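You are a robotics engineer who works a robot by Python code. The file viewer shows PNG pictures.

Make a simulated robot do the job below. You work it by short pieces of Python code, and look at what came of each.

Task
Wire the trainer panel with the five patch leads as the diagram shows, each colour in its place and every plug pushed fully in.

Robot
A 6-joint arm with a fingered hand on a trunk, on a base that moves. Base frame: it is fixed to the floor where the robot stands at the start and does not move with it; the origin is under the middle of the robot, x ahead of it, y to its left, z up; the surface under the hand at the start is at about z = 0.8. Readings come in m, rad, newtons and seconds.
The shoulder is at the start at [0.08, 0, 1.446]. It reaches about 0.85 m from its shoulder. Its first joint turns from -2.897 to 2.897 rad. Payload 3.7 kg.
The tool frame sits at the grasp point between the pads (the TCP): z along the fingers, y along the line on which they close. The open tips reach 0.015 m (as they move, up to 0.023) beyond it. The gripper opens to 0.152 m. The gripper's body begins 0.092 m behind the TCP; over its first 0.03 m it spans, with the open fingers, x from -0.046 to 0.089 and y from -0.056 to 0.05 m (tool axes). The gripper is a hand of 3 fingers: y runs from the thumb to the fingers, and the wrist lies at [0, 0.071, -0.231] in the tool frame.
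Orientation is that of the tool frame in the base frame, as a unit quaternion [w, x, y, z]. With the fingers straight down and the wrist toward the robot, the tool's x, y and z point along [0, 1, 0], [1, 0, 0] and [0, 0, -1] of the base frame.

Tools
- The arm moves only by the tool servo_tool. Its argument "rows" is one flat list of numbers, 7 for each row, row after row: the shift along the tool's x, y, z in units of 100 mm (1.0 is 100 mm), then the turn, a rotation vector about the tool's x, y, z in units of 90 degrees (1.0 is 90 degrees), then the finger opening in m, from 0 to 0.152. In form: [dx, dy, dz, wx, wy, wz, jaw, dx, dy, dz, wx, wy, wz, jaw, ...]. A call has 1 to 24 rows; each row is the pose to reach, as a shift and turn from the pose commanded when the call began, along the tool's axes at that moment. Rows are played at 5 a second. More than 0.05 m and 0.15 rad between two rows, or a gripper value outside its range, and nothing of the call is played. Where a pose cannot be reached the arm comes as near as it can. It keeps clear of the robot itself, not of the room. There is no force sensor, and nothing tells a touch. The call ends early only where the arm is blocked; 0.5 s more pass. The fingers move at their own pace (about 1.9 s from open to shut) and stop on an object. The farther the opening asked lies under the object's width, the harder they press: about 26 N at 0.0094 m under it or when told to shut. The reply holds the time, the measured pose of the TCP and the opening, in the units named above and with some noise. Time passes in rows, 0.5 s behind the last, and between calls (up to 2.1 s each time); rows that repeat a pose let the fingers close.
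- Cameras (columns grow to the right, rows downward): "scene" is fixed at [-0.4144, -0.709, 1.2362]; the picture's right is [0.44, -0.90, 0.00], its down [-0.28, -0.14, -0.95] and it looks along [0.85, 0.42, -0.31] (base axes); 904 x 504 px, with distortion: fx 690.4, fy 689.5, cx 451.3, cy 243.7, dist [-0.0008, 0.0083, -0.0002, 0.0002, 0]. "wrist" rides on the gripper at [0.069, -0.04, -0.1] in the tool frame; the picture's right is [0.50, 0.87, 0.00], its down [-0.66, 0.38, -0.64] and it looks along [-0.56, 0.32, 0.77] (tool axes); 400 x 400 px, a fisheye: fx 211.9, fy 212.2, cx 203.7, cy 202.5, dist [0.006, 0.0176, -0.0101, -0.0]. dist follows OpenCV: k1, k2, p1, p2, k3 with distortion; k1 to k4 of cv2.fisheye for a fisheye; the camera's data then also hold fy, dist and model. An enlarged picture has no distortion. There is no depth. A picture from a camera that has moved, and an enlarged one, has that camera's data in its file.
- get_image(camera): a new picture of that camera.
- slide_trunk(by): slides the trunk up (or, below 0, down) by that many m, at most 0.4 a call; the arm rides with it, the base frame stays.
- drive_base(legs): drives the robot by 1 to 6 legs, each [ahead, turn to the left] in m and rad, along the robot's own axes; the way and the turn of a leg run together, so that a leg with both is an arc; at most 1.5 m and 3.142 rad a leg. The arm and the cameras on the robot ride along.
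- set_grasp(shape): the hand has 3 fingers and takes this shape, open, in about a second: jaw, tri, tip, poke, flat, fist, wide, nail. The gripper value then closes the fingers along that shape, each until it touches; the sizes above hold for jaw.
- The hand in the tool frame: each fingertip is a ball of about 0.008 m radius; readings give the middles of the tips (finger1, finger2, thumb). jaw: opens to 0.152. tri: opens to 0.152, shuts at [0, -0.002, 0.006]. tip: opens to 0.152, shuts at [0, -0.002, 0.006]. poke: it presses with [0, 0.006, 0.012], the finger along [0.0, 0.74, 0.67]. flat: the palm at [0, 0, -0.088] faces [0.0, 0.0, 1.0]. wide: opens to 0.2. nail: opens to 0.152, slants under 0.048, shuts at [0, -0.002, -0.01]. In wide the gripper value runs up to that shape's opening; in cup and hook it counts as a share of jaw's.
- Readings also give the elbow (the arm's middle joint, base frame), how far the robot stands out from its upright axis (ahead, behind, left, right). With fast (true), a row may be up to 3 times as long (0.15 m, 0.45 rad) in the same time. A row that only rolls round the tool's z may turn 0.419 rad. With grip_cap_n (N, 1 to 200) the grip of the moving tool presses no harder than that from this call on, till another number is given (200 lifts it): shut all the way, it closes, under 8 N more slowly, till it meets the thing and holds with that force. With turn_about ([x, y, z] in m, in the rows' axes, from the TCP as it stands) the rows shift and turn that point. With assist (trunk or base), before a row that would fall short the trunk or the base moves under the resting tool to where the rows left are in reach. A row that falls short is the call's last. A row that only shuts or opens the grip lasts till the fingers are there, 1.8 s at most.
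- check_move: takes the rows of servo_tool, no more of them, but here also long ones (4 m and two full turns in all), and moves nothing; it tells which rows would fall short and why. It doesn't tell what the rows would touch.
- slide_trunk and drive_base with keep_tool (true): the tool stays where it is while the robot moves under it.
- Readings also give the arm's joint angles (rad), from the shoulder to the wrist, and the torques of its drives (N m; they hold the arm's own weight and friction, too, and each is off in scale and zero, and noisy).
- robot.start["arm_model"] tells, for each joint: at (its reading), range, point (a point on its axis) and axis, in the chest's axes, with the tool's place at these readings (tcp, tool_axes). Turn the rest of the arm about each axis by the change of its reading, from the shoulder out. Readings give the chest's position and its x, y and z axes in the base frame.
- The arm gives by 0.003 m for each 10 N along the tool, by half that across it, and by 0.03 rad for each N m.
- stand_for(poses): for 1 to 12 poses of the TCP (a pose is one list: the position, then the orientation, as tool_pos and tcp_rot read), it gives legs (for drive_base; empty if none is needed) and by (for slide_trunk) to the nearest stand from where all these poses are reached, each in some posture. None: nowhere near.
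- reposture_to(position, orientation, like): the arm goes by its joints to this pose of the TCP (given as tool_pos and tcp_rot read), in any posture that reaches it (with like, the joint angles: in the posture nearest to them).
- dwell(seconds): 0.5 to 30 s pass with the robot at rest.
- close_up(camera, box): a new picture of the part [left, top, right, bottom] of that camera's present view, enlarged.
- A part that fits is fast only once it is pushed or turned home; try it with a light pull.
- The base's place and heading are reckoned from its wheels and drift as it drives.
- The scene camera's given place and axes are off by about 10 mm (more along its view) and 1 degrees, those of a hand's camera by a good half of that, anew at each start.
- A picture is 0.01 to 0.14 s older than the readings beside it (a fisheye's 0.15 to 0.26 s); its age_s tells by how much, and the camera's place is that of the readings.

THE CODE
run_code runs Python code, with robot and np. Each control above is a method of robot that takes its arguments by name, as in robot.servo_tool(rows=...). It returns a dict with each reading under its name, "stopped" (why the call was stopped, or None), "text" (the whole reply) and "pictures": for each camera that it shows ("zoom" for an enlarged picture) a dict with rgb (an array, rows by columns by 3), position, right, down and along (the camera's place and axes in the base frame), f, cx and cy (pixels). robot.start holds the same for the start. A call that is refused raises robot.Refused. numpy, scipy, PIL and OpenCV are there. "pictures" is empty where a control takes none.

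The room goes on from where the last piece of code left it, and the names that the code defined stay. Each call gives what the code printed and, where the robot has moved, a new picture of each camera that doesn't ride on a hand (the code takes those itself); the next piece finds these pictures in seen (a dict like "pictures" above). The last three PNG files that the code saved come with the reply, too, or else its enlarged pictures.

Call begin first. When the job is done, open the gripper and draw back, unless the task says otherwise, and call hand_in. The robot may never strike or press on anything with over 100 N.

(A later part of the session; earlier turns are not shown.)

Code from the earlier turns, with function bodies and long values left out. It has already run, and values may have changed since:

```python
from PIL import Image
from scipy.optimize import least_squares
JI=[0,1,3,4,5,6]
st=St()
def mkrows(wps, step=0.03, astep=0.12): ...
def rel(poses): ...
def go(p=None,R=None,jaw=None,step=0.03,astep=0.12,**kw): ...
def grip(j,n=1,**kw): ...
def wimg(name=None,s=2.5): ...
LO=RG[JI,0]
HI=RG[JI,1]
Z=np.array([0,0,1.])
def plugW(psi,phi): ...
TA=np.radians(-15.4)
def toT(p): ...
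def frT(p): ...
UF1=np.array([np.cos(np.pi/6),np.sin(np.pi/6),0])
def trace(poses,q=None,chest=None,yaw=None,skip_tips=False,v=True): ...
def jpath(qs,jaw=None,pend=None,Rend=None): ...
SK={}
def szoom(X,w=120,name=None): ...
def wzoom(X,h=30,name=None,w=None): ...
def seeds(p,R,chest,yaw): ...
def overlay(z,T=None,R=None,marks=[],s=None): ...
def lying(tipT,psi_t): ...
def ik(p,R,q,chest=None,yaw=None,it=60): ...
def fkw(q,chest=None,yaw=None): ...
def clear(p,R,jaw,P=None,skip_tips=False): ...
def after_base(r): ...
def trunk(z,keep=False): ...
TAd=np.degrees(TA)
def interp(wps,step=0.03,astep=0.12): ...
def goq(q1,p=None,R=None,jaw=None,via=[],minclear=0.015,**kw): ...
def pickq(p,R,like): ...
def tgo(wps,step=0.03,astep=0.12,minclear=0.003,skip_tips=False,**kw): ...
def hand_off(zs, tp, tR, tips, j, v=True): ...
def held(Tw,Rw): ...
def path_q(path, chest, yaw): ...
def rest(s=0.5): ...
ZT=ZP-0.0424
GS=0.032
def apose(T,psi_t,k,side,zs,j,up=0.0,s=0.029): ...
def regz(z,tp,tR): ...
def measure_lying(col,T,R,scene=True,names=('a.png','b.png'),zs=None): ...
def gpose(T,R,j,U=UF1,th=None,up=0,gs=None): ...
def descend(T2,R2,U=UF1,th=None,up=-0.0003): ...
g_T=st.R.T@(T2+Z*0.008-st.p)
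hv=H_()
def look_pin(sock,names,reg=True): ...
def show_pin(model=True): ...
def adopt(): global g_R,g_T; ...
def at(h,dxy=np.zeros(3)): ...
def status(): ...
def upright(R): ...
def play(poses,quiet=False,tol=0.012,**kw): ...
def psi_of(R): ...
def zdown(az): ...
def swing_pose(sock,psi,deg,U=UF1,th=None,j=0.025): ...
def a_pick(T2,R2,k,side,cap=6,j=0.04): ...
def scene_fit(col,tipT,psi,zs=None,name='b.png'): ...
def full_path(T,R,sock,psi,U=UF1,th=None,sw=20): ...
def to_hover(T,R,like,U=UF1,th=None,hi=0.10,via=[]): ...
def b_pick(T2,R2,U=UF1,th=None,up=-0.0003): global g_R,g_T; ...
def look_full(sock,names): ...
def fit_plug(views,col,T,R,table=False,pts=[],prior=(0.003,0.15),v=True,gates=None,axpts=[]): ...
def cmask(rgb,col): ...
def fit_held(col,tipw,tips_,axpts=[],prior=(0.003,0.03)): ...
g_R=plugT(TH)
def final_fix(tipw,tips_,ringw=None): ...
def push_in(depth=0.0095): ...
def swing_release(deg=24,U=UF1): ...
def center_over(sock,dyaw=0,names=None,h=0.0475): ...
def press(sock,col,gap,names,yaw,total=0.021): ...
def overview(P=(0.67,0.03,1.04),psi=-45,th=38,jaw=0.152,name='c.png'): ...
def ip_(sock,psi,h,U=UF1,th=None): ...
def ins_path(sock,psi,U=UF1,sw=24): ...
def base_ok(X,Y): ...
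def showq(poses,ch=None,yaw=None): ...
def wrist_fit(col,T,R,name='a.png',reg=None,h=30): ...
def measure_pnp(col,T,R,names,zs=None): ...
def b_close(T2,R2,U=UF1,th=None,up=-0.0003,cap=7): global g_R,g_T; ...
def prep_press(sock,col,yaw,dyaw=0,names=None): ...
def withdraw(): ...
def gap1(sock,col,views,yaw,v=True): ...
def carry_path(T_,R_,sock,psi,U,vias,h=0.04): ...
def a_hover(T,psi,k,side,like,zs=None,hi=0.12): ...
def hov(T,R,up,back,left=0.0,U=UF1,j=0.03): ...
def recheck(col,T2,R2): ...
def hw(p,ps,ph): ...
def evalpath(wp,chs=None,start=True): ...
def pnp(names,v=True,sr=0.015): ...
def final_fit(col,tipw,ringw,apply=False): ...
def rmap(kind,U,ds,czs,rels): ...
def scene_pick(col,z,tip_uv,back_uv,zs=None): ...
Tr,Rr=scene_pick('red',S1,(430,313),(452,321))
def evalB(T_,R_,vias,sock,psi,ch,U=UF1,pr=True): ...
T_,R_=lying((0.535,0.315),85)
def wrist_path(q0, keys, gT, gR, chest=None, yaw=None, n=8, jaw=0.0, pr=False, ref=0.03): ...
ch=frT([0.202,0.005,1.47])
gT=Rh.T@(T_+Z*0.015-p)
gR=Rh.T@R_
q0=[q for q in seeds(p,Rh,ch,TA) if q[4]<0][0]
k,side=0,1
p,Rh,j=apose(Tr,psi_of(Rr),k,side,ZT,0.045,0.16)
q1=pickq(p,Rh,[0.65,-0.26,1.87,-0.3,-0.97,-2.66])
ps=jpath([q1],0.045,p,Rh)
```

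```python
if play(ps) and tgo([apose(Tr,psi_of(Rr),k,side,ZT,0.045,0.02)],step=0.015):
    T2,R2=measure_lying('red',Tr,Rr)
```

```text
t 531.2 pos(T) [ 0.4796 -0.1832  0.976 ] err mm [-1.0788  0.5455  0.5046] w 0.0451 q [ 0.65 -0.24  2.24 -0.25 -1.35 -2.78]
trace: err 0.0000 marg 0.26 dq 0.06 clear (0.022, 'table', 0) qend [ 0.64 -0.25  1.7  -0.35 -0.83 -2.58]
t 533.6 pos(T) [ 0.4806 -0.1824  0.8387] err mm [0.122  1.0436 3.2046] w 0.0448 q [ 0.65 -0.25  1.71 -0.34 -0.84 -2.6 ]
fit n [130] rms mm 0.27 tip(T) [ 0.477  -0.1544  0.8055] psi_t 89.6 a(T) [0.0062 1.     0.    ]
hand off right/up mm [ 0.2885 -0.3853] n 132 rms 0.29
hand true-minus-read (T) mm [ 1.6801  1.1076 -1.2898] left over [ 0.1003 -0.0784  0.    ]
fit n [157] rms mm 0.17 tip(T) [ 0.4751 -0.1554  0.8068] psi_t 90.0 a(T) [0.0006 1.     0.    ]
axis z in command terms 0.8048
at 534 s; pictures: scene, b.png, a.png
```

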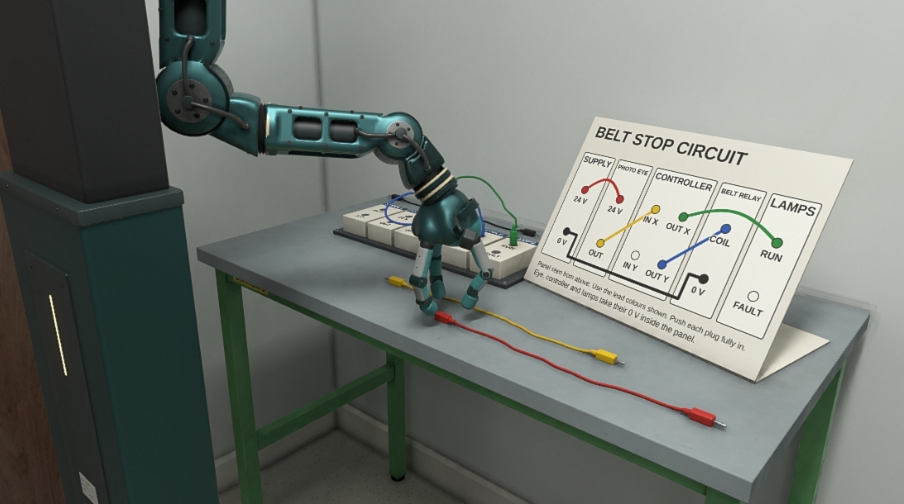

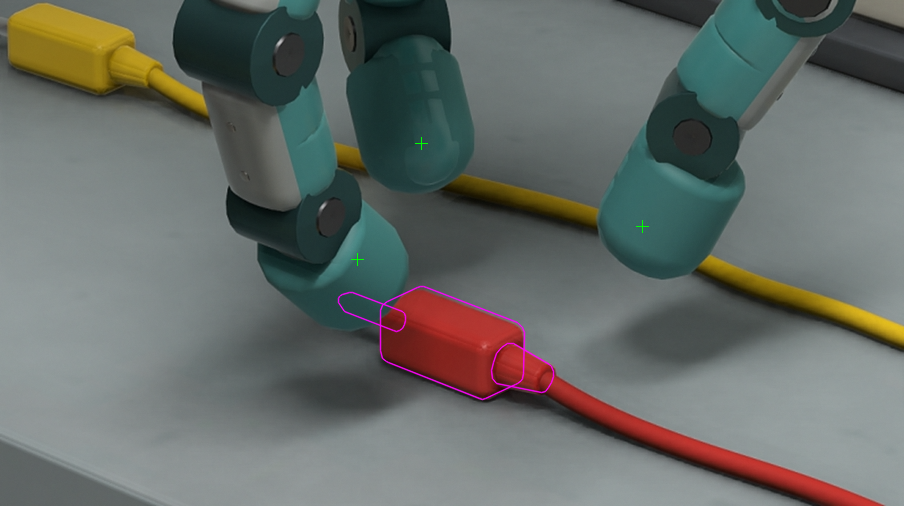

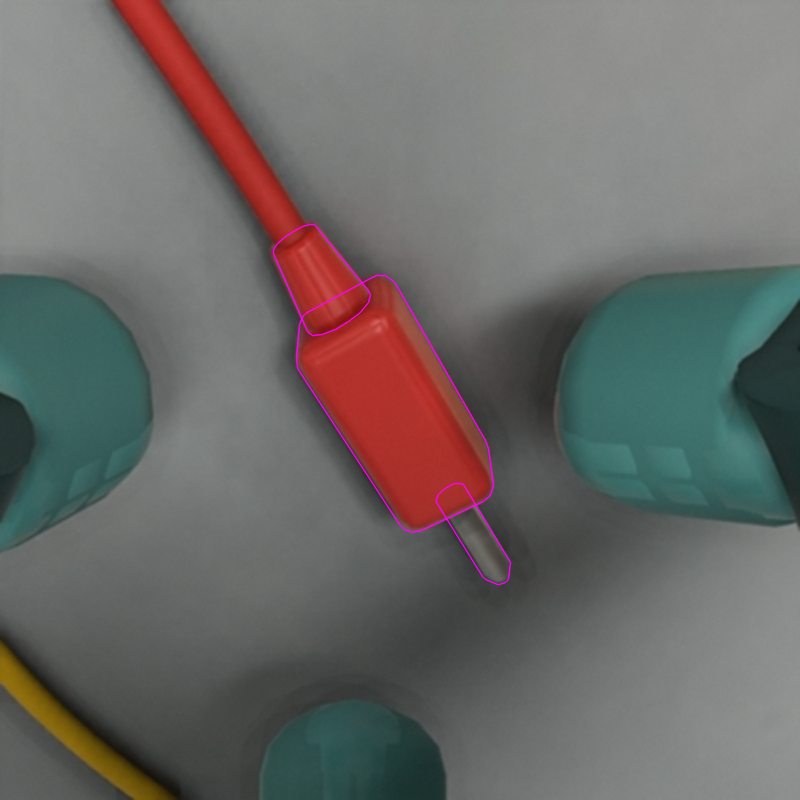

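```python
def a_carry(vias,k,side,dzc,step=0.018):
    return tgo([apose(frT([x,y,0]),ps,k,side,ZT+dzc,0.0,up) for x,y,ps,up in vias],step=step,astep=0.08,skip_tips=True)
def a_drop(x,y,ps,k,side):
    rest(); off,d=hand_off([szoom(st.p,100)],st.p,st.R,st.tips,st.r['width']); dz=-off[2]; dz=float(np.clip(dz,-0.004,0.004)); print('dz %.1f'%(dz*1000))
    if not tgo([apose(frT([x,y,0]),ps,k,side,ZT+dz,0.0,0.001)],step=0.006,skip_tips=True): return False
    rest(); grip(0.035,2,quiet=True); go(st.p+Z*0.04,step=0.01,jaw=0.06); rest(); return True
dzc=a_pick(T2,R2,k,side); print(dzc)
if st.r['width']>0.008:
    if a_carry([(0.47,0.0,90,0.03),(0.47,0.15,88,0.03),(0.535,0.315,85,0.015)],k,side,dzc):
        rest(); status(); szoom(st.p,110,'a.png')
```

```text
w 0.0104 [ 15.9   9.7   5.7  -8.6   4.7   4.6   0.7 -10.9   6.6]
w 0.0101 [ 15.9   9.7   5.7  -8.6   4.7   4.6   0.7 -10.9   6.6]
-0.0006723495053313489
trace: err 0.0001 marg 0.23 dq 0.15 clear (0.0473, 'table', 2) qend [-1.    0.45  0.79 -0.58 -1.64 -0.93]
STOP None [-0.1052 -0.244   0.0089] [0.     0.     0.0685] ["out of reach, approached as far as the arm can: row 9 (row 9: the arm would meet the robot's body; short by 0.015 m and 0.0 rad)"]
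at 540 s; pictures: scene
```

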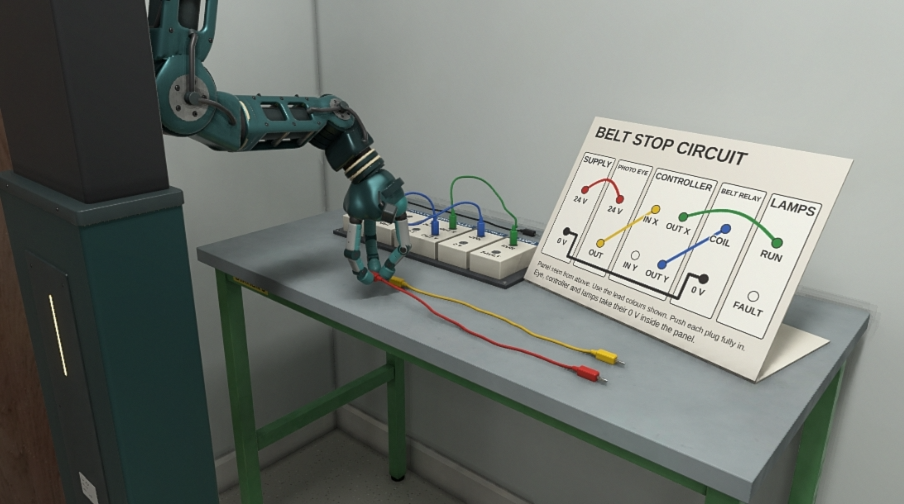

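```python
print(np.round(st.q[JI],2),toT(st.mp)); 
after_base(robot.drive_base(legs=[[-0.07,0.0]],keep_tool=True)); status()
ps=mkrows([apose(frT([x,y,0]),p_,k,side,ZT+dzc,0.0,up) for x,y,p_,up in [(0.475,0.05,90,0.03),(0.49,0.19,88,0.03)]],0.018,0.08); trace(ps)
print(robot.check_move(rows=rel(ps))['text'][:400])
```

```text
[-0.09 -0.39  1.85 -0.67 -1.21 -1.83] [ 0.4745 -0.0433  0.8447]
base(T) [0.1329 0.0024 0.    ] yaw_t 0.1 chest z 1.4693 tcp(T) [ 0.4733 -0.0441  0.8444] stopped None
   meas-cmd [0. 0. 0.] tips [ 15.9   9.7   5.7  -9.5   5.9   4.5   0.7 -10.9   6.6] tq [0.06, 4.12, 0.28, 3.93, -0.62, 0.13, -0.15]
trace: err 0.0000 marg 0.36 dq 0.07 clear (0.031, 'table', 0) qend [-0.72  0.13  1.35 -0.68 -1.65 -1.33]
every row is in reach
fingertips at the last pose, as now bent (base frame): [[0.499, 0.03, 0.84], [0.525, 0.033, 0.841], [0.519, 0.014, 0.84]]
at 543 s; pictures: scene
```

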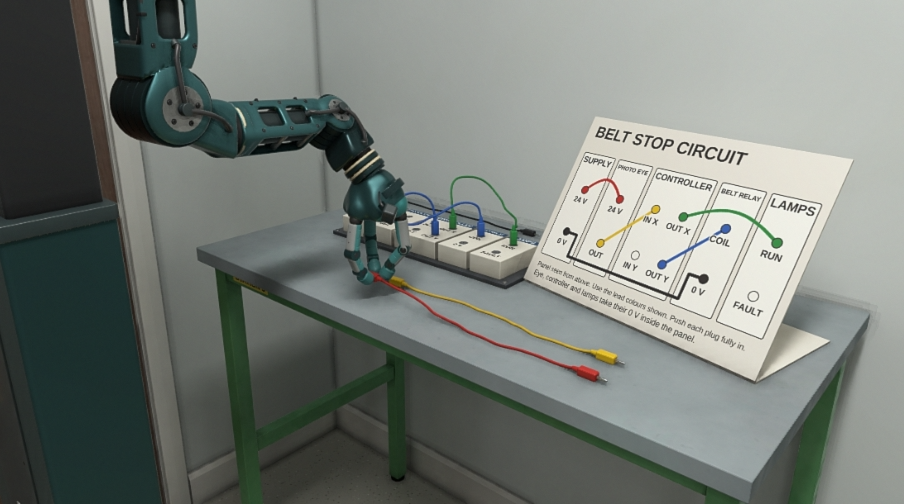

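```python
if play(ps):
    after_base(robot.drive_base(legs=[[0.07,0.0]],keep_tool=True))
    if a_carry([(0.535,0.315,85,0.015)],k,side,dzc):
        status(); z1=szoom(st.p,110,'a.png')
```

```text
t 546.1 pos(T) [0.4934 0.1635 0.8456] err mm [1.1235 2.4329 0.777 ] w 0.0105 q [-0.72  0.12  1.36 -0.68 -1.65 -1.33]
base(T) [0.1978 0.0071 0.    ] yaw_t 0.2 chest z 1.4693 tcp(T) [0.494  0.1625 0.8454] stopped None
trace: err 0.0000 marg 0.23 dq 0.13 clear (0.0473, 'table', 2) qend [-0.99  0.44  0.82 -0.58 -1.66 -0.94]
t 550.9 pos(T) [0.5376 0.2861 0.8321] err mm [1.2185 0.0578 2.277 ] w 0.0109 q [-0.99  0.44  0.83 -0.58 -1.66 -0.96]
   meas-cmd [1.2185 0.0578 2.277 ] tips [ 15.9   9.7   5.7  -9.5   5.9   4.5   0.7 -10.9   6.6] tq [0.84, 10.13, 0.35, 3.53, -0.57, -0.3, -0.1]
at 551 s; pictures: scene, a.png
```

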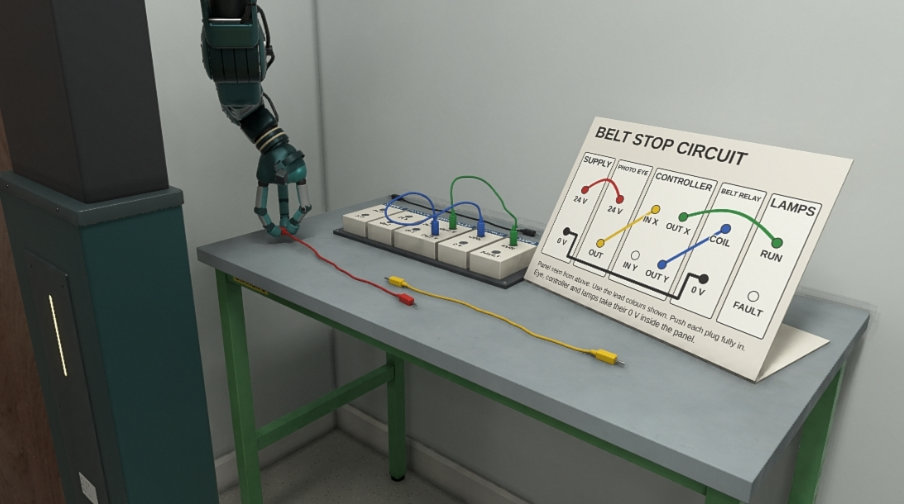

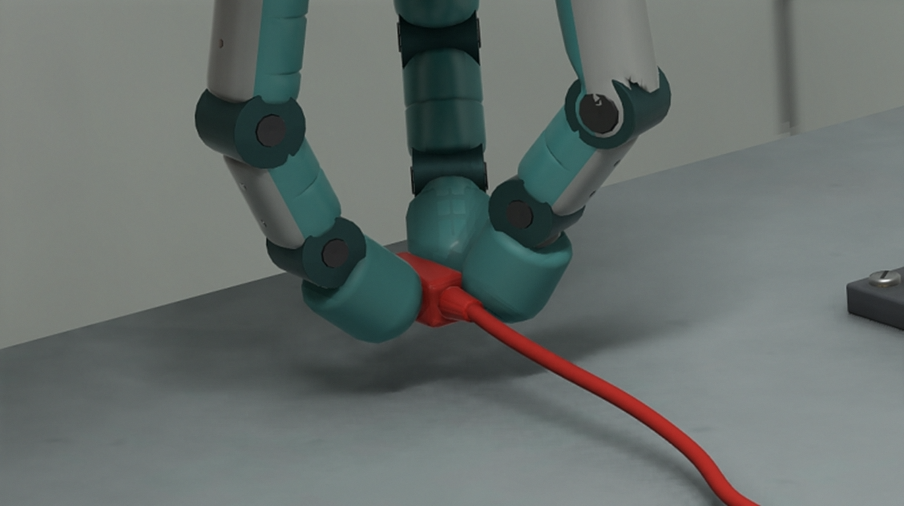

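```python
if a_drop(0.535,0.315,85,k,side):
    Tr,Rr=wrist_fit('red',*lying((0.535,0.315),85)); scene_fit('red',toT(Tr),psi_of(Rr))
```

```text
hand off right/up mm [1.0974 1.8854] n 56 rms 0.29
dz -1.8
trace: err 0.0000 marg 0.38 dq 0.06 clear (0.0322, 'table', 2) qend [-0.99  0.48  0.68 -0.58 -1.57 -0.89]
t 552.8 pos(T) [0.5358 0.2863 0.8173] err mm [-0.4806  0.6606  2.6038] w 0.0109 q [-0.99  0.48  0.69 -0.57 -1.58 -0.9 ]
t 556.4 pos(T) [0.5352 0.285  0.8554] err mm [-1.3823 -0.438   0.7038] w 0.0601 q [-0.99  0.39  1.   -0.59 -1.77 -1.02]
fit n [284] rms mm 0.17 tip(T) [0.5313 0.3186 0.8055] psi_t 87.4 a(T) [0.0451 0.999  0.    ]
fit n [95] rms mm 0.40 tip(T) [0.5306 0.3193 0.8055] psi_t 87.0 a(T) [0.0517 0.9987 0.    ]
at 557 s; pictures: scene, a.png, b.png
```

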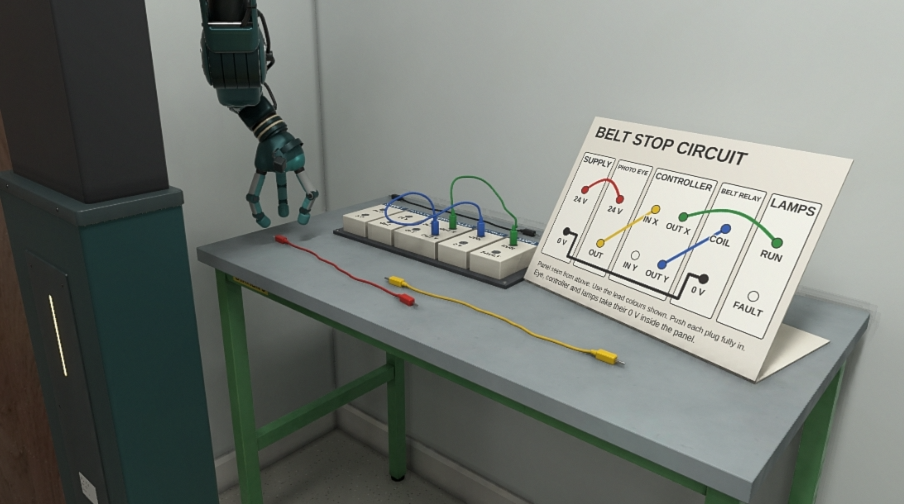

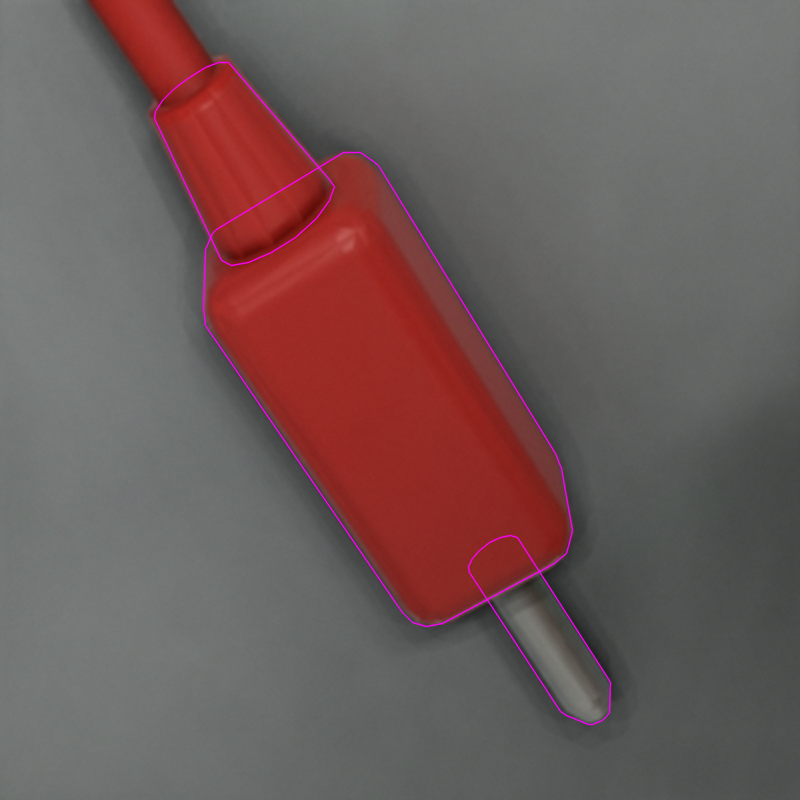

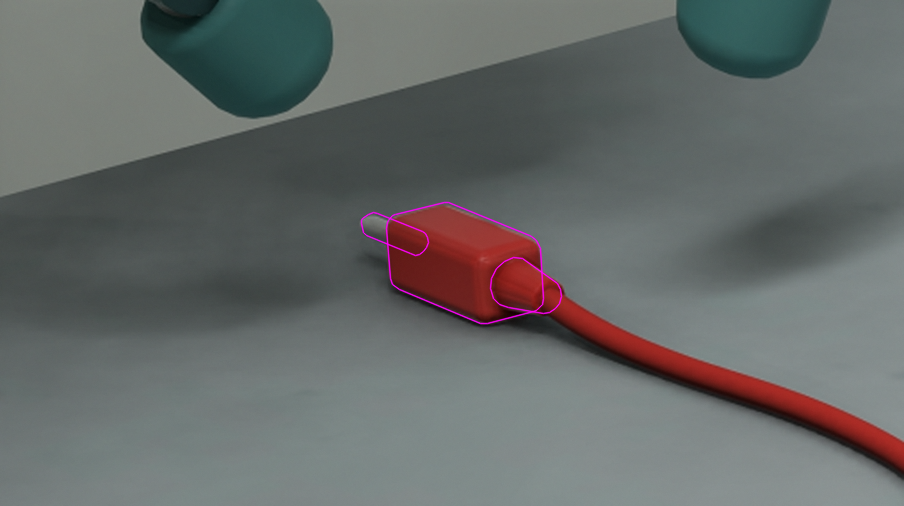

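```python
def b_hover(T,R,like,hi=0.05,U=UF1,via=[],left=0.0):
    p,Rh,j=hov(T,R,hi,0.022,left,U); q1=pickq(p,Rh,like)
    if q1 is None: print('no ik'); return False
    return goq(q1,p,Rh,jaw=0.03,via=via,minclear=0.012) and tgo([hov(T,R,0.022,0.025,left,U)],step=0.015)
if b_hover(Tr,Rr,[-0.31,0.13,1.06,0.63,-1.63,-0.51]):
    T2,R2=measure_lying('red',Tr,Rr,names=('c.png','d.png'))
    if descend(T2,R2,up=0.0): T3,R3=recheck('red',T2,R2)
```

```text
trace: err 0.0001 marg 0.23 dq 0.09 clear (0.0085, 'table', 12) qend [-0.32  0.11  1.24  0.63 -1.78 -0.44]
not played
at 557 s; pictures: none, as the robot has not moved
```

```python
def over(q1,dz=0.07):
    # a via point: middle of the joint path, raised
    qm=(st.q[JI]+np.array(q1))/2; p,R,P=fkw(qm)
    s=least_squares(lambda x:fkw(np.r_[x,qm[3:]])[0]-(p+Z*dz),qm[:3],bounds=([-2.8,-1.1,0.3],[2.8,2.1,2.55])); return np.r_[s.x,qm[3:]]
like=[-0.32,0.11,1.24,0.63,-1.78,-0.44]
if b_hover(Tr,Rr,like,via=[over(like)]):
    T2,R2=measure_lying('red',Tr,Rr,names=('c.png','d.png'))
    if descend(T2,R2,up=0.0): T3,R3=recheck('red',T2,R2)
```

```text
trace: err 0.0000 marg 0.23 dq 0.10 clear (0.0339, 'table', 12) qend [-0.32  0.11  1.24  0.63 -1.78 -0.44]
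t 560.4 pos(T) [0.5299 0.266  0.8738] err mm [ 0.5799 -1.1902  1.8485] w 0.0273 q [-0.32  0.11  1.25  0.63 -1.78 -0.43]
trace: err 0.0000 marg 0.28 dq 0.09 clear (0.0237, 'table', 6) qend [-0.31  0.14  1.08  0.62 -1.68 -0.52]
t 561.2 pos(T) [0.5291 0.264  0.8459] err mm [ 0.2035 -0.0348  1.9485] w 0.0273 q [-0.31  0.14  1.08  0.62 -1.68 -0.52]
fit n [77] rms mm 0.35 tip(T) [0.5318 0.3212 0.8055] psi_t 86.7 a(T) [0.0573 0.9984 0.    ]
hand off right/up mm [-0.4563 -1.073 ] n 102 rms 0.33
hand true-minus-read (T) mm [ 1.9647  3.6105 -2.3734] left over [0.1993 0.0589 0.    ]
fit n [185] rms mm 0.19 tip(T) [0.5301 0.3177 0.8079] psi_t 85.8 a(T) [0.0727 0.9974 0.    ]
axis z in command terms 0.8059
trace: err 0.0001 marg 0.35 dq 0.05 clear (0.0142, 'table', 8) qend [-0.38  0.2   0.89  0.66 -1.52 -0.52]
t 563.4 pos(T) [0.5275 0.2885 0.8231] err mm [-0.57    0.6858  1.5019] w 0.0245 q [-0.39  0.21  0.89  0.66 -1.52 -0.52]
plug moved (along,left) mm -0.4837565312823095 0.04690782107177982 deg 1.8372207203213975
   meas-cmd [-0.3703  0.4855  1.8019] tips [ 19.1  12.2   5.8 -18.4  11.2   6.   -0.9 -20.6   6.7] tq [0.05, 7.47, -0.64, 3.3, 0.89, -0.33, -0.14]
at 564 s; pictures: scene, c.png, a.png, b.png
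```

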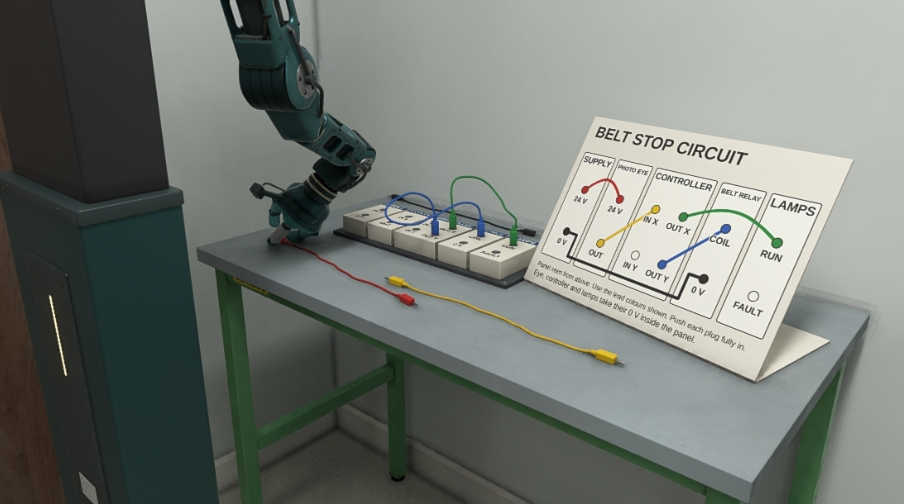

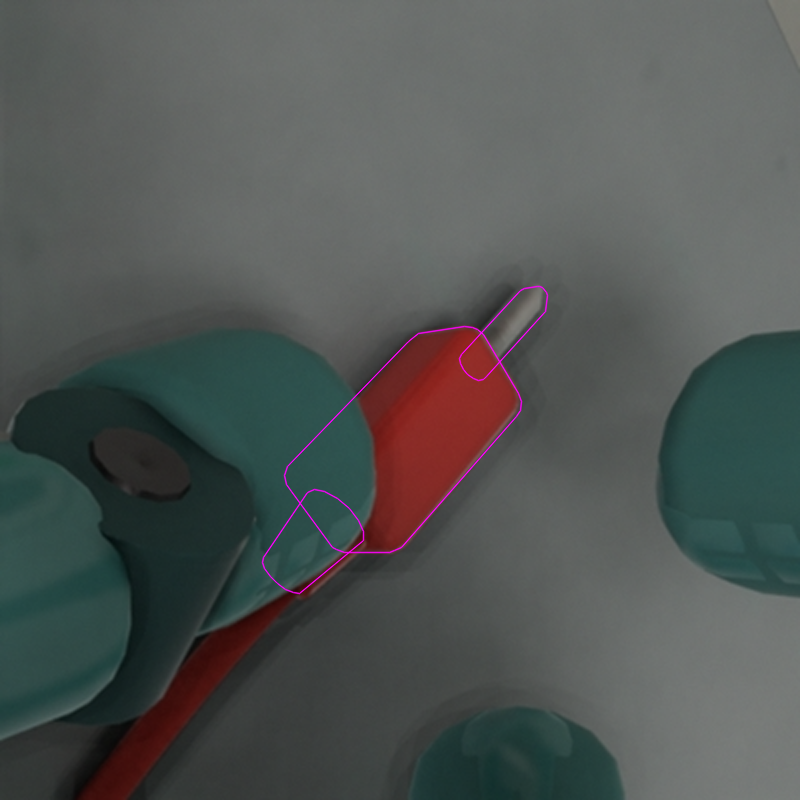

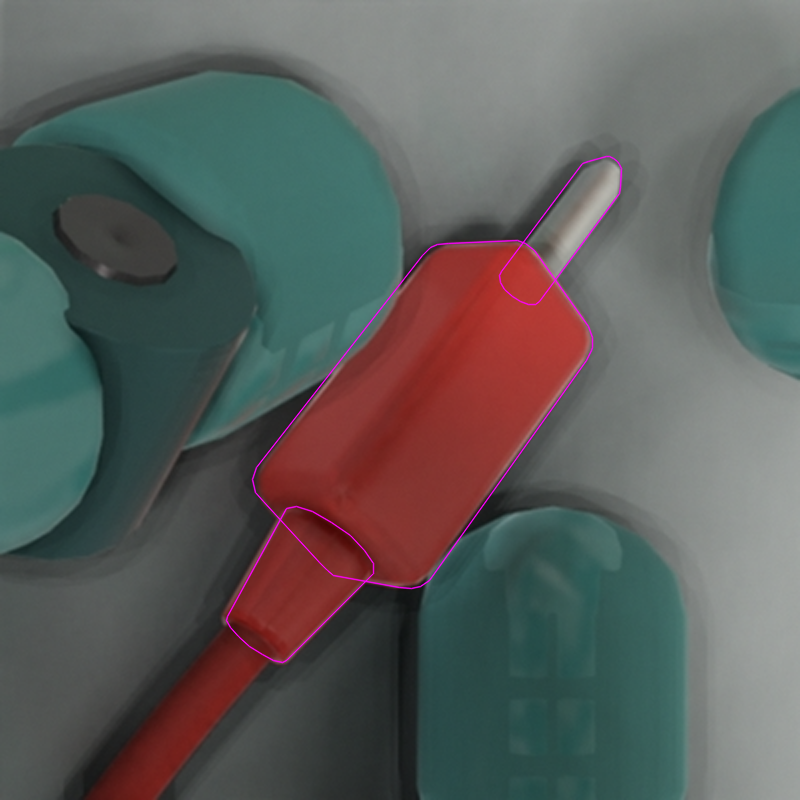

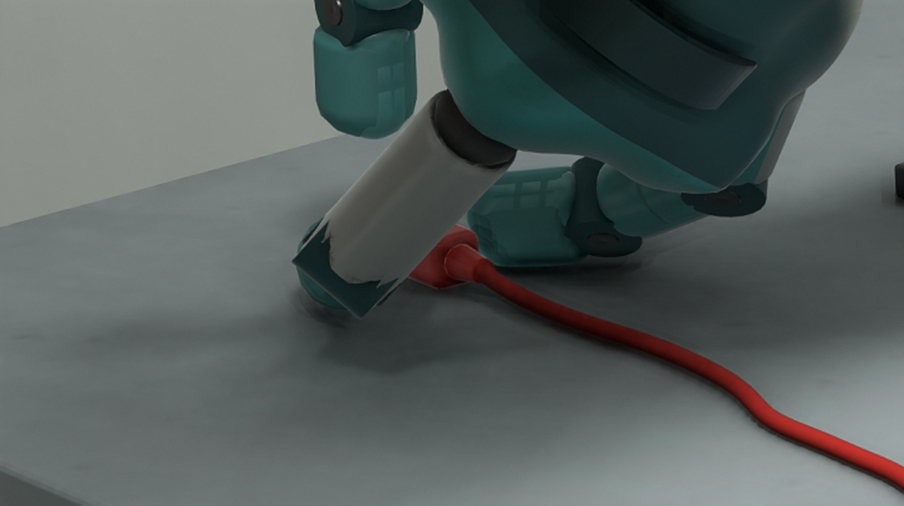

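```python
def b_grab(col,T3,R3,cap=7,up=0.0,tries=3):
    for it in range(tries):
        if b_close(T3,R3,up=up,cap=cap):
            go(st.p+Z*0.008,step=0.004,quiet=True); go(st.p+Z*0.008,step=0.008,quiet=True); rest(); status()
            zw=regz(wzoom(st.p+st.R@(g_T-g_R[:,0]*0.03),45),st.p,st.R); Image.fromarray(overlay(zw,st.p+st.R@g_T,st.R@g_R)).save('a.png'); szoom(st.p,100,'b.png'); return True
        up+=0.0002; play([gpose(T3,R3,j,up=up) for j in (0.018,0.022,0.026,0.026)],quiet=True); T3,R3=recheck(col,T3,R3)
    return False
ok=b_grab('red',T3,R3); print(ok)
```

```text
tips [  9.8   5.5   3.5 -11.3   7.4   5.5  -0.2 -15.8   4.9]
t 566.4 pos(T) [0.5283 0.2842 0.8198] err mm [-0.0851 -1.2121  0.8614] w 0.0174 q [-0.37  0.23  0.85  0.64 -1.53 -0.56]
tips [  9.8   5.5   3.5 -11.3   7.4   5.5  -0.2 -15.8   4.9]
  r3 7.3 tips [  6.    4.2   1.6 -11.3   7.4   5.5   0.4 -14.6   4.8]
side distance 0.02492749486009374
   meas-cmd [-1.384  -0.51    1.8614] tips [  5.1   3.1   0.7 -11.3   7.4   5.5   0.4 -14.6   4.8] tq [0.68, 8.25, 0.18, 3.27, 1.01, -0.24, -0.27]
True
at 569 s; pictures: scene, a.png, b.png
```

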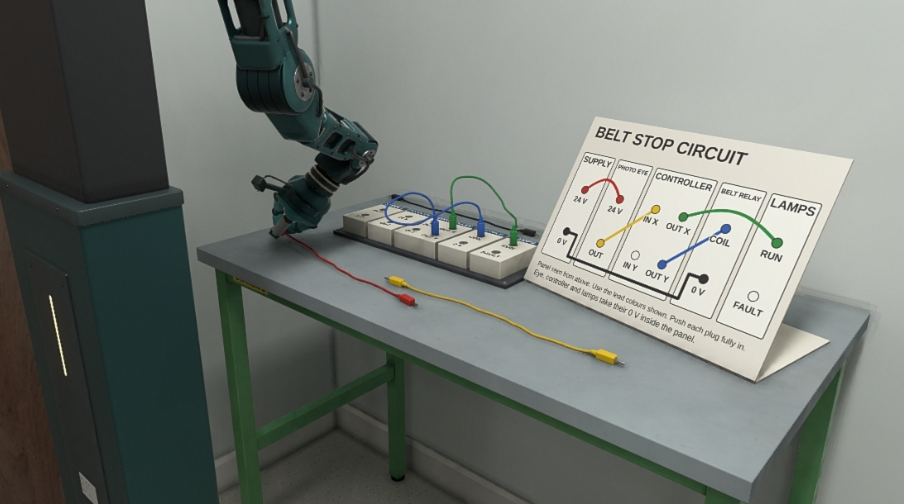

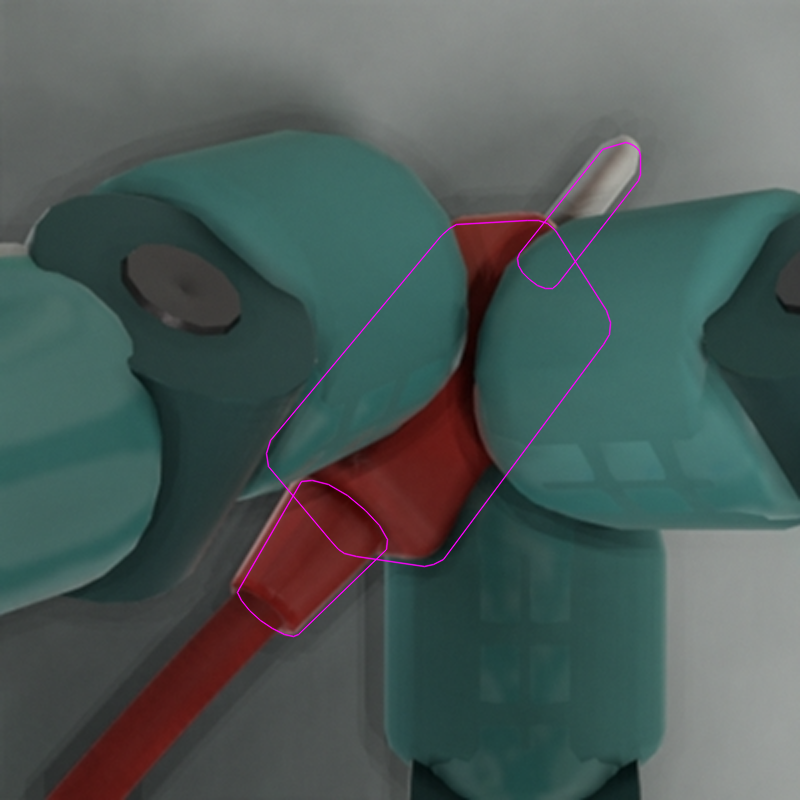

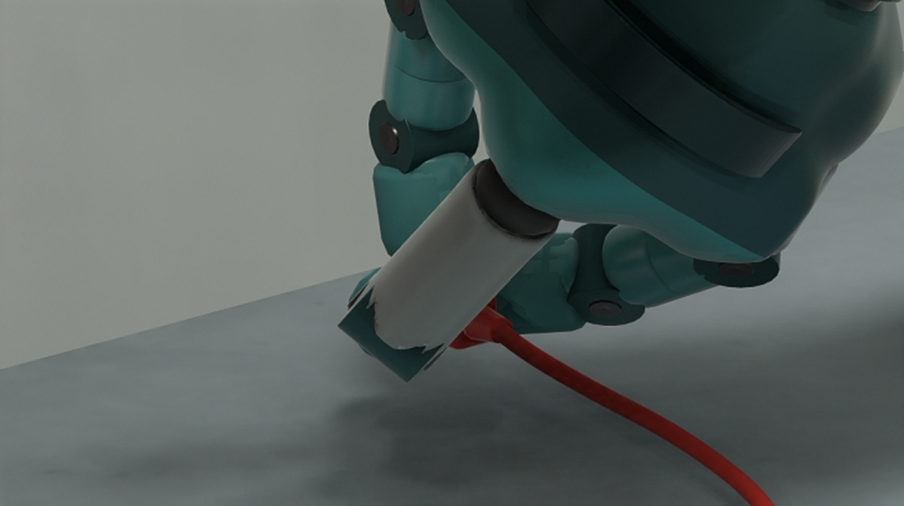

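```python
def b_carry(keys,sock,psi,h=0.05,pr=False,play_=True,minclear=0.012,like=(-0.7,0.3,1.1,-1.1,-1.7,-0.8)):
    hv.Rv=plugW(psi+TAd,90); pe=held(SK[sock]+Z*h,hv.Rv); qe=pickq(pe[0],pe[1],like)
    if qe is None: print('no ik'); return False
    q0,e,P=ik(st.p,st.R,st.q[JI]); K=[]
    for pt,w in keys:
        if np.isscalar(w): w=q0[3:]+(qe[3:]-q0[3:])*w
        K.append((pt,w))
    K.append((toT(SK[sock]+Z*(h+0.03)),qe[3:]))
    out,Q=wrist_path(q0,K,g_T,g_R,pr=pr); out.append(pe); me,mm,dj,w,q=trace(out); print('rows',len(out))
    if not play_ or me>0.003 or w[0]<minclear or dj>0.3: print('not played'); return False
    return play(out)
ok=b_carry([((0.545,0.26,0.86),0.05),((0.60,0.21,0.925),0.45)],'P24',153,h=0.04,pr=True)
if ok:
    tgo([held(SK['P24']+Z*0.014,hv.Rv)],step=0.008); rest(); status()
    NM=['P24','POUT','INX','INY','S24','S0','B0']; look_full('P24',NM); show_pin(True); w=wimg('c.png',2)
```

```text
[0.54 0.27 0.85] err 0.000 [-0.34  0.05  1.28  0.59 -1.6  -0.52] a [0.05 1.   0.02] n [-0.17 -0.01  0.99] (0.0429, 'table', 13)
   [0.55 0.26 0.86] err 0.000 [-0.32 -0.01  1.41  0.55 -1.6  -0.52] a [0.06 1.   0.02] n [-0.25 -0.    0.97] (0.0554, 'table', 13)
   [0.55 0.25 0.87] err 0.000 [-0.35 -0.04  1.54  0.43 -1.61 -0.53] a [ 0.    1.   -0.06] n [-0.38  0.06  0.93] (0.0651, 'panel', 7)
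   [0.58 0.23 0.9 ] err 0.000 [-0.45 -0.09  1.78  0.11 -1.64 -0.55] a [-0.06  0.95 -0.29] n [-0.63  0.19  0.75] (0.0737, 'panel', 6)
   [0.6  0.21 0.92] err 0.000 [-0.54 -0.1   1.89 -0.14 -1.65 -0.57] a [-0.05  0.88 -0.47] n [-0.77  0.27  0.58] (0.0812, 'panel', 12)
   [0.61 0.2  0.92] err 0.000 [-0.56 -0.09  1.87 -0.21 -1.66 -0.57] a [-0.04  0.85 -0.52] n [-0.79  0.29  0.54] (0.0771, 'panel', 12)
   [0.65 0.18 0.92] err 0.000 [-0.64  0.01  1.73 -0.53 -1.68 -0.6 ] a [ 0.01  0.66 -0.75] n [-0.85  0.4   0.34] (0.0671, 'panel', 12)
   [0.69 0.15 0.92] err 0.000 [-0.69  0.16  1.44 -0.84 -1.7  -0.62] a [ 0.05  0.36 -0.93] n [-0.88  0.46  0.13] (0.0597, 'panel', 0)
   [0.72 0.13 0.91] err 0.000 [-0.71  0.38  0.97 -1.1  -1.72 -0.64] a [-0. -0. -1.] n [-0.89  0.45  0.  ] (0.0537, 'panel', 0)
trace: err 0.0002 marg 0.29 dq 0.16 clear (0.0251, 'table', 12) qend [-0.71  0.38  0.97 -1.1  -1.72 -0.64]
rows 35
t 577.4 pos(T) [0.7104 0.137  0.914 ] err mm [-1.1705 -0.3091 -0.2369] w 0.0143 q [-0.71  0.38  0.98 -1.1  -1.72 -0.64]
trace: err 0.0000 marg 0.31 dq 0.07 clear (0.0277, 'panel', 0) qend [-0.71  0.44  0.75 -1.08 -1.65 -0.5 ]
t 578.4 pos(T) [0.7111 0.1374 0.8891] err mm [-0.4701 -0.1102  0.8631] w 0.0143 q [-0.71  0.43  0.78 -1.09 -1.65 -0.52]
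   meas-cmd [-0.7703 -0.2097  1.0631] tips [  5.1   3.1   0.7 -11.3   7.4   5.5   0.4 -14.6   4.8] tq [-0.1, 10.21, 0.02, 3.42, -1.13, -0.3, -0.02]
pnp ['P24', 'POUT', 'INX', 'INY', 'S0'] rot(T) deg [-0.0189 -0.1488  0.0263] cam shift [-0.5528  0.1677 -0.2269] rms mrad 0.10 tcp true-cmd (T) [-0.5711 -0.5593  0.9741]
at 579 s; pictures: scene, a.png, b.png, c.png
```

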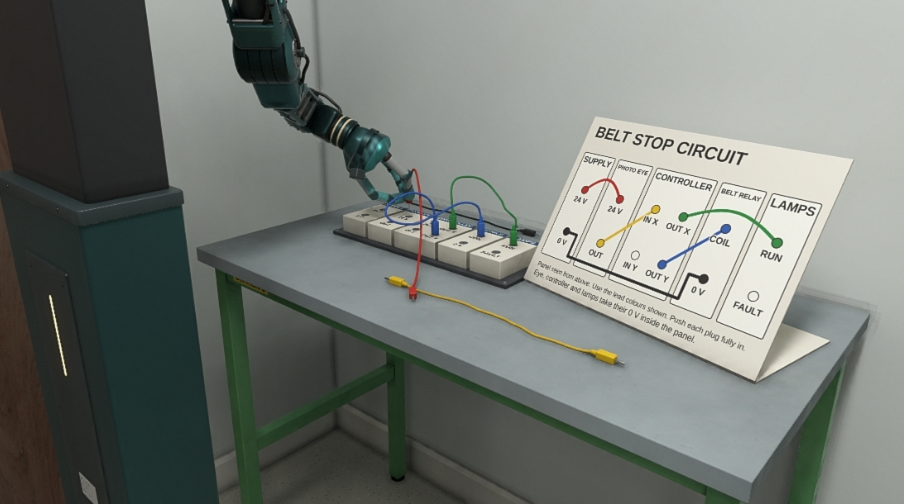

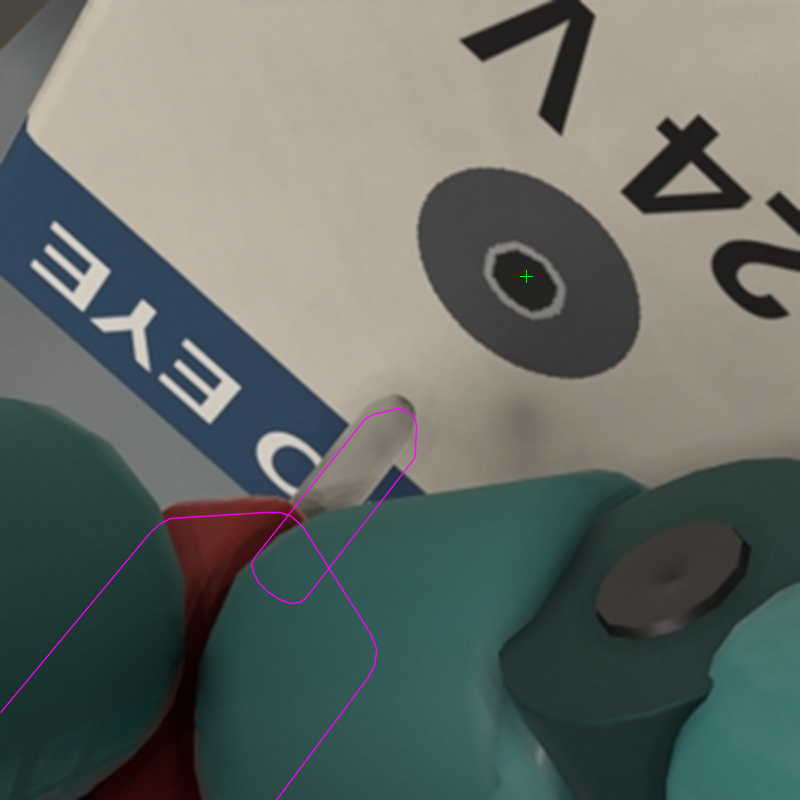

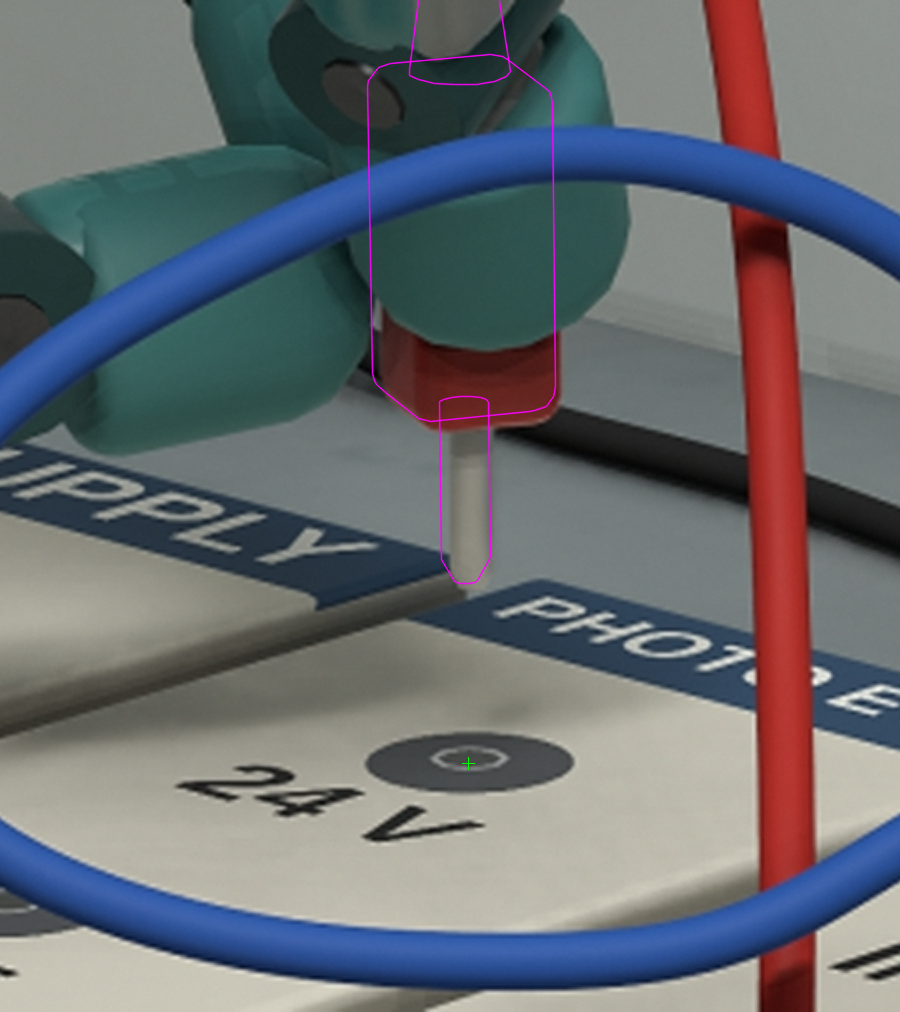

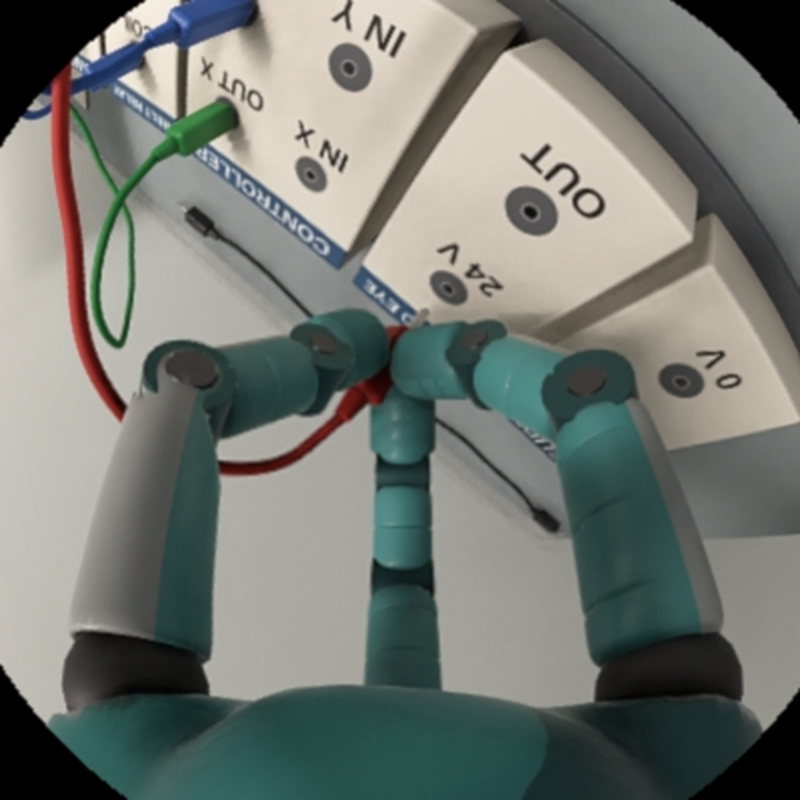

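```python
if fit_held('red',(404,406),(471,590)):
    adopt(); play(mkrows([at(0.006),at(0.002)],0.002,0.02)); look_pin('P24',NM); show_pin()
```

```text
tip-socket (T) mm [-0.5374 -1.0256 14.223 ] miss [0.05 0.05]
fit n [63, 31, 56, 36] rms mm 0.12 tip(T) [0.7226 0.1307 0.8561] psi_t 127.8 a(T) [-0.0084  0.0108 -0.9999]
fit tip-socket (T) [-0.4802 -0.9688 14.2237] axis(T) [-0.0084  0.0108 -0.9999] turn in hand deg [ 1.8488 -0.6991 -0.3025]
anchor shift(T) mm [-0.5711 -0.5593  0.9741] deg [ 0.0252 -0.0045  0.173 ]
t 581.3 pos(T) [0.7117 0.1384 0.8775] err mm [ 0.582  -0.1476  0.682 ] w 0.0143 q [-0.72  0.49  0.61 -1.09 -1.61 -0.41]
pnp ['POUT', 'INX', 'INY', 'S0'] rot(T) deg [-0.0476 -0.1693  0.0608] cam shift [-0.6869  0.1096 -0.2969] rms mrad 0.11 tcp true-cmd (T) [0.1638 0.5557 0.7575]
at 582 s; pictures: scene, c.png, a.png, b.png
```

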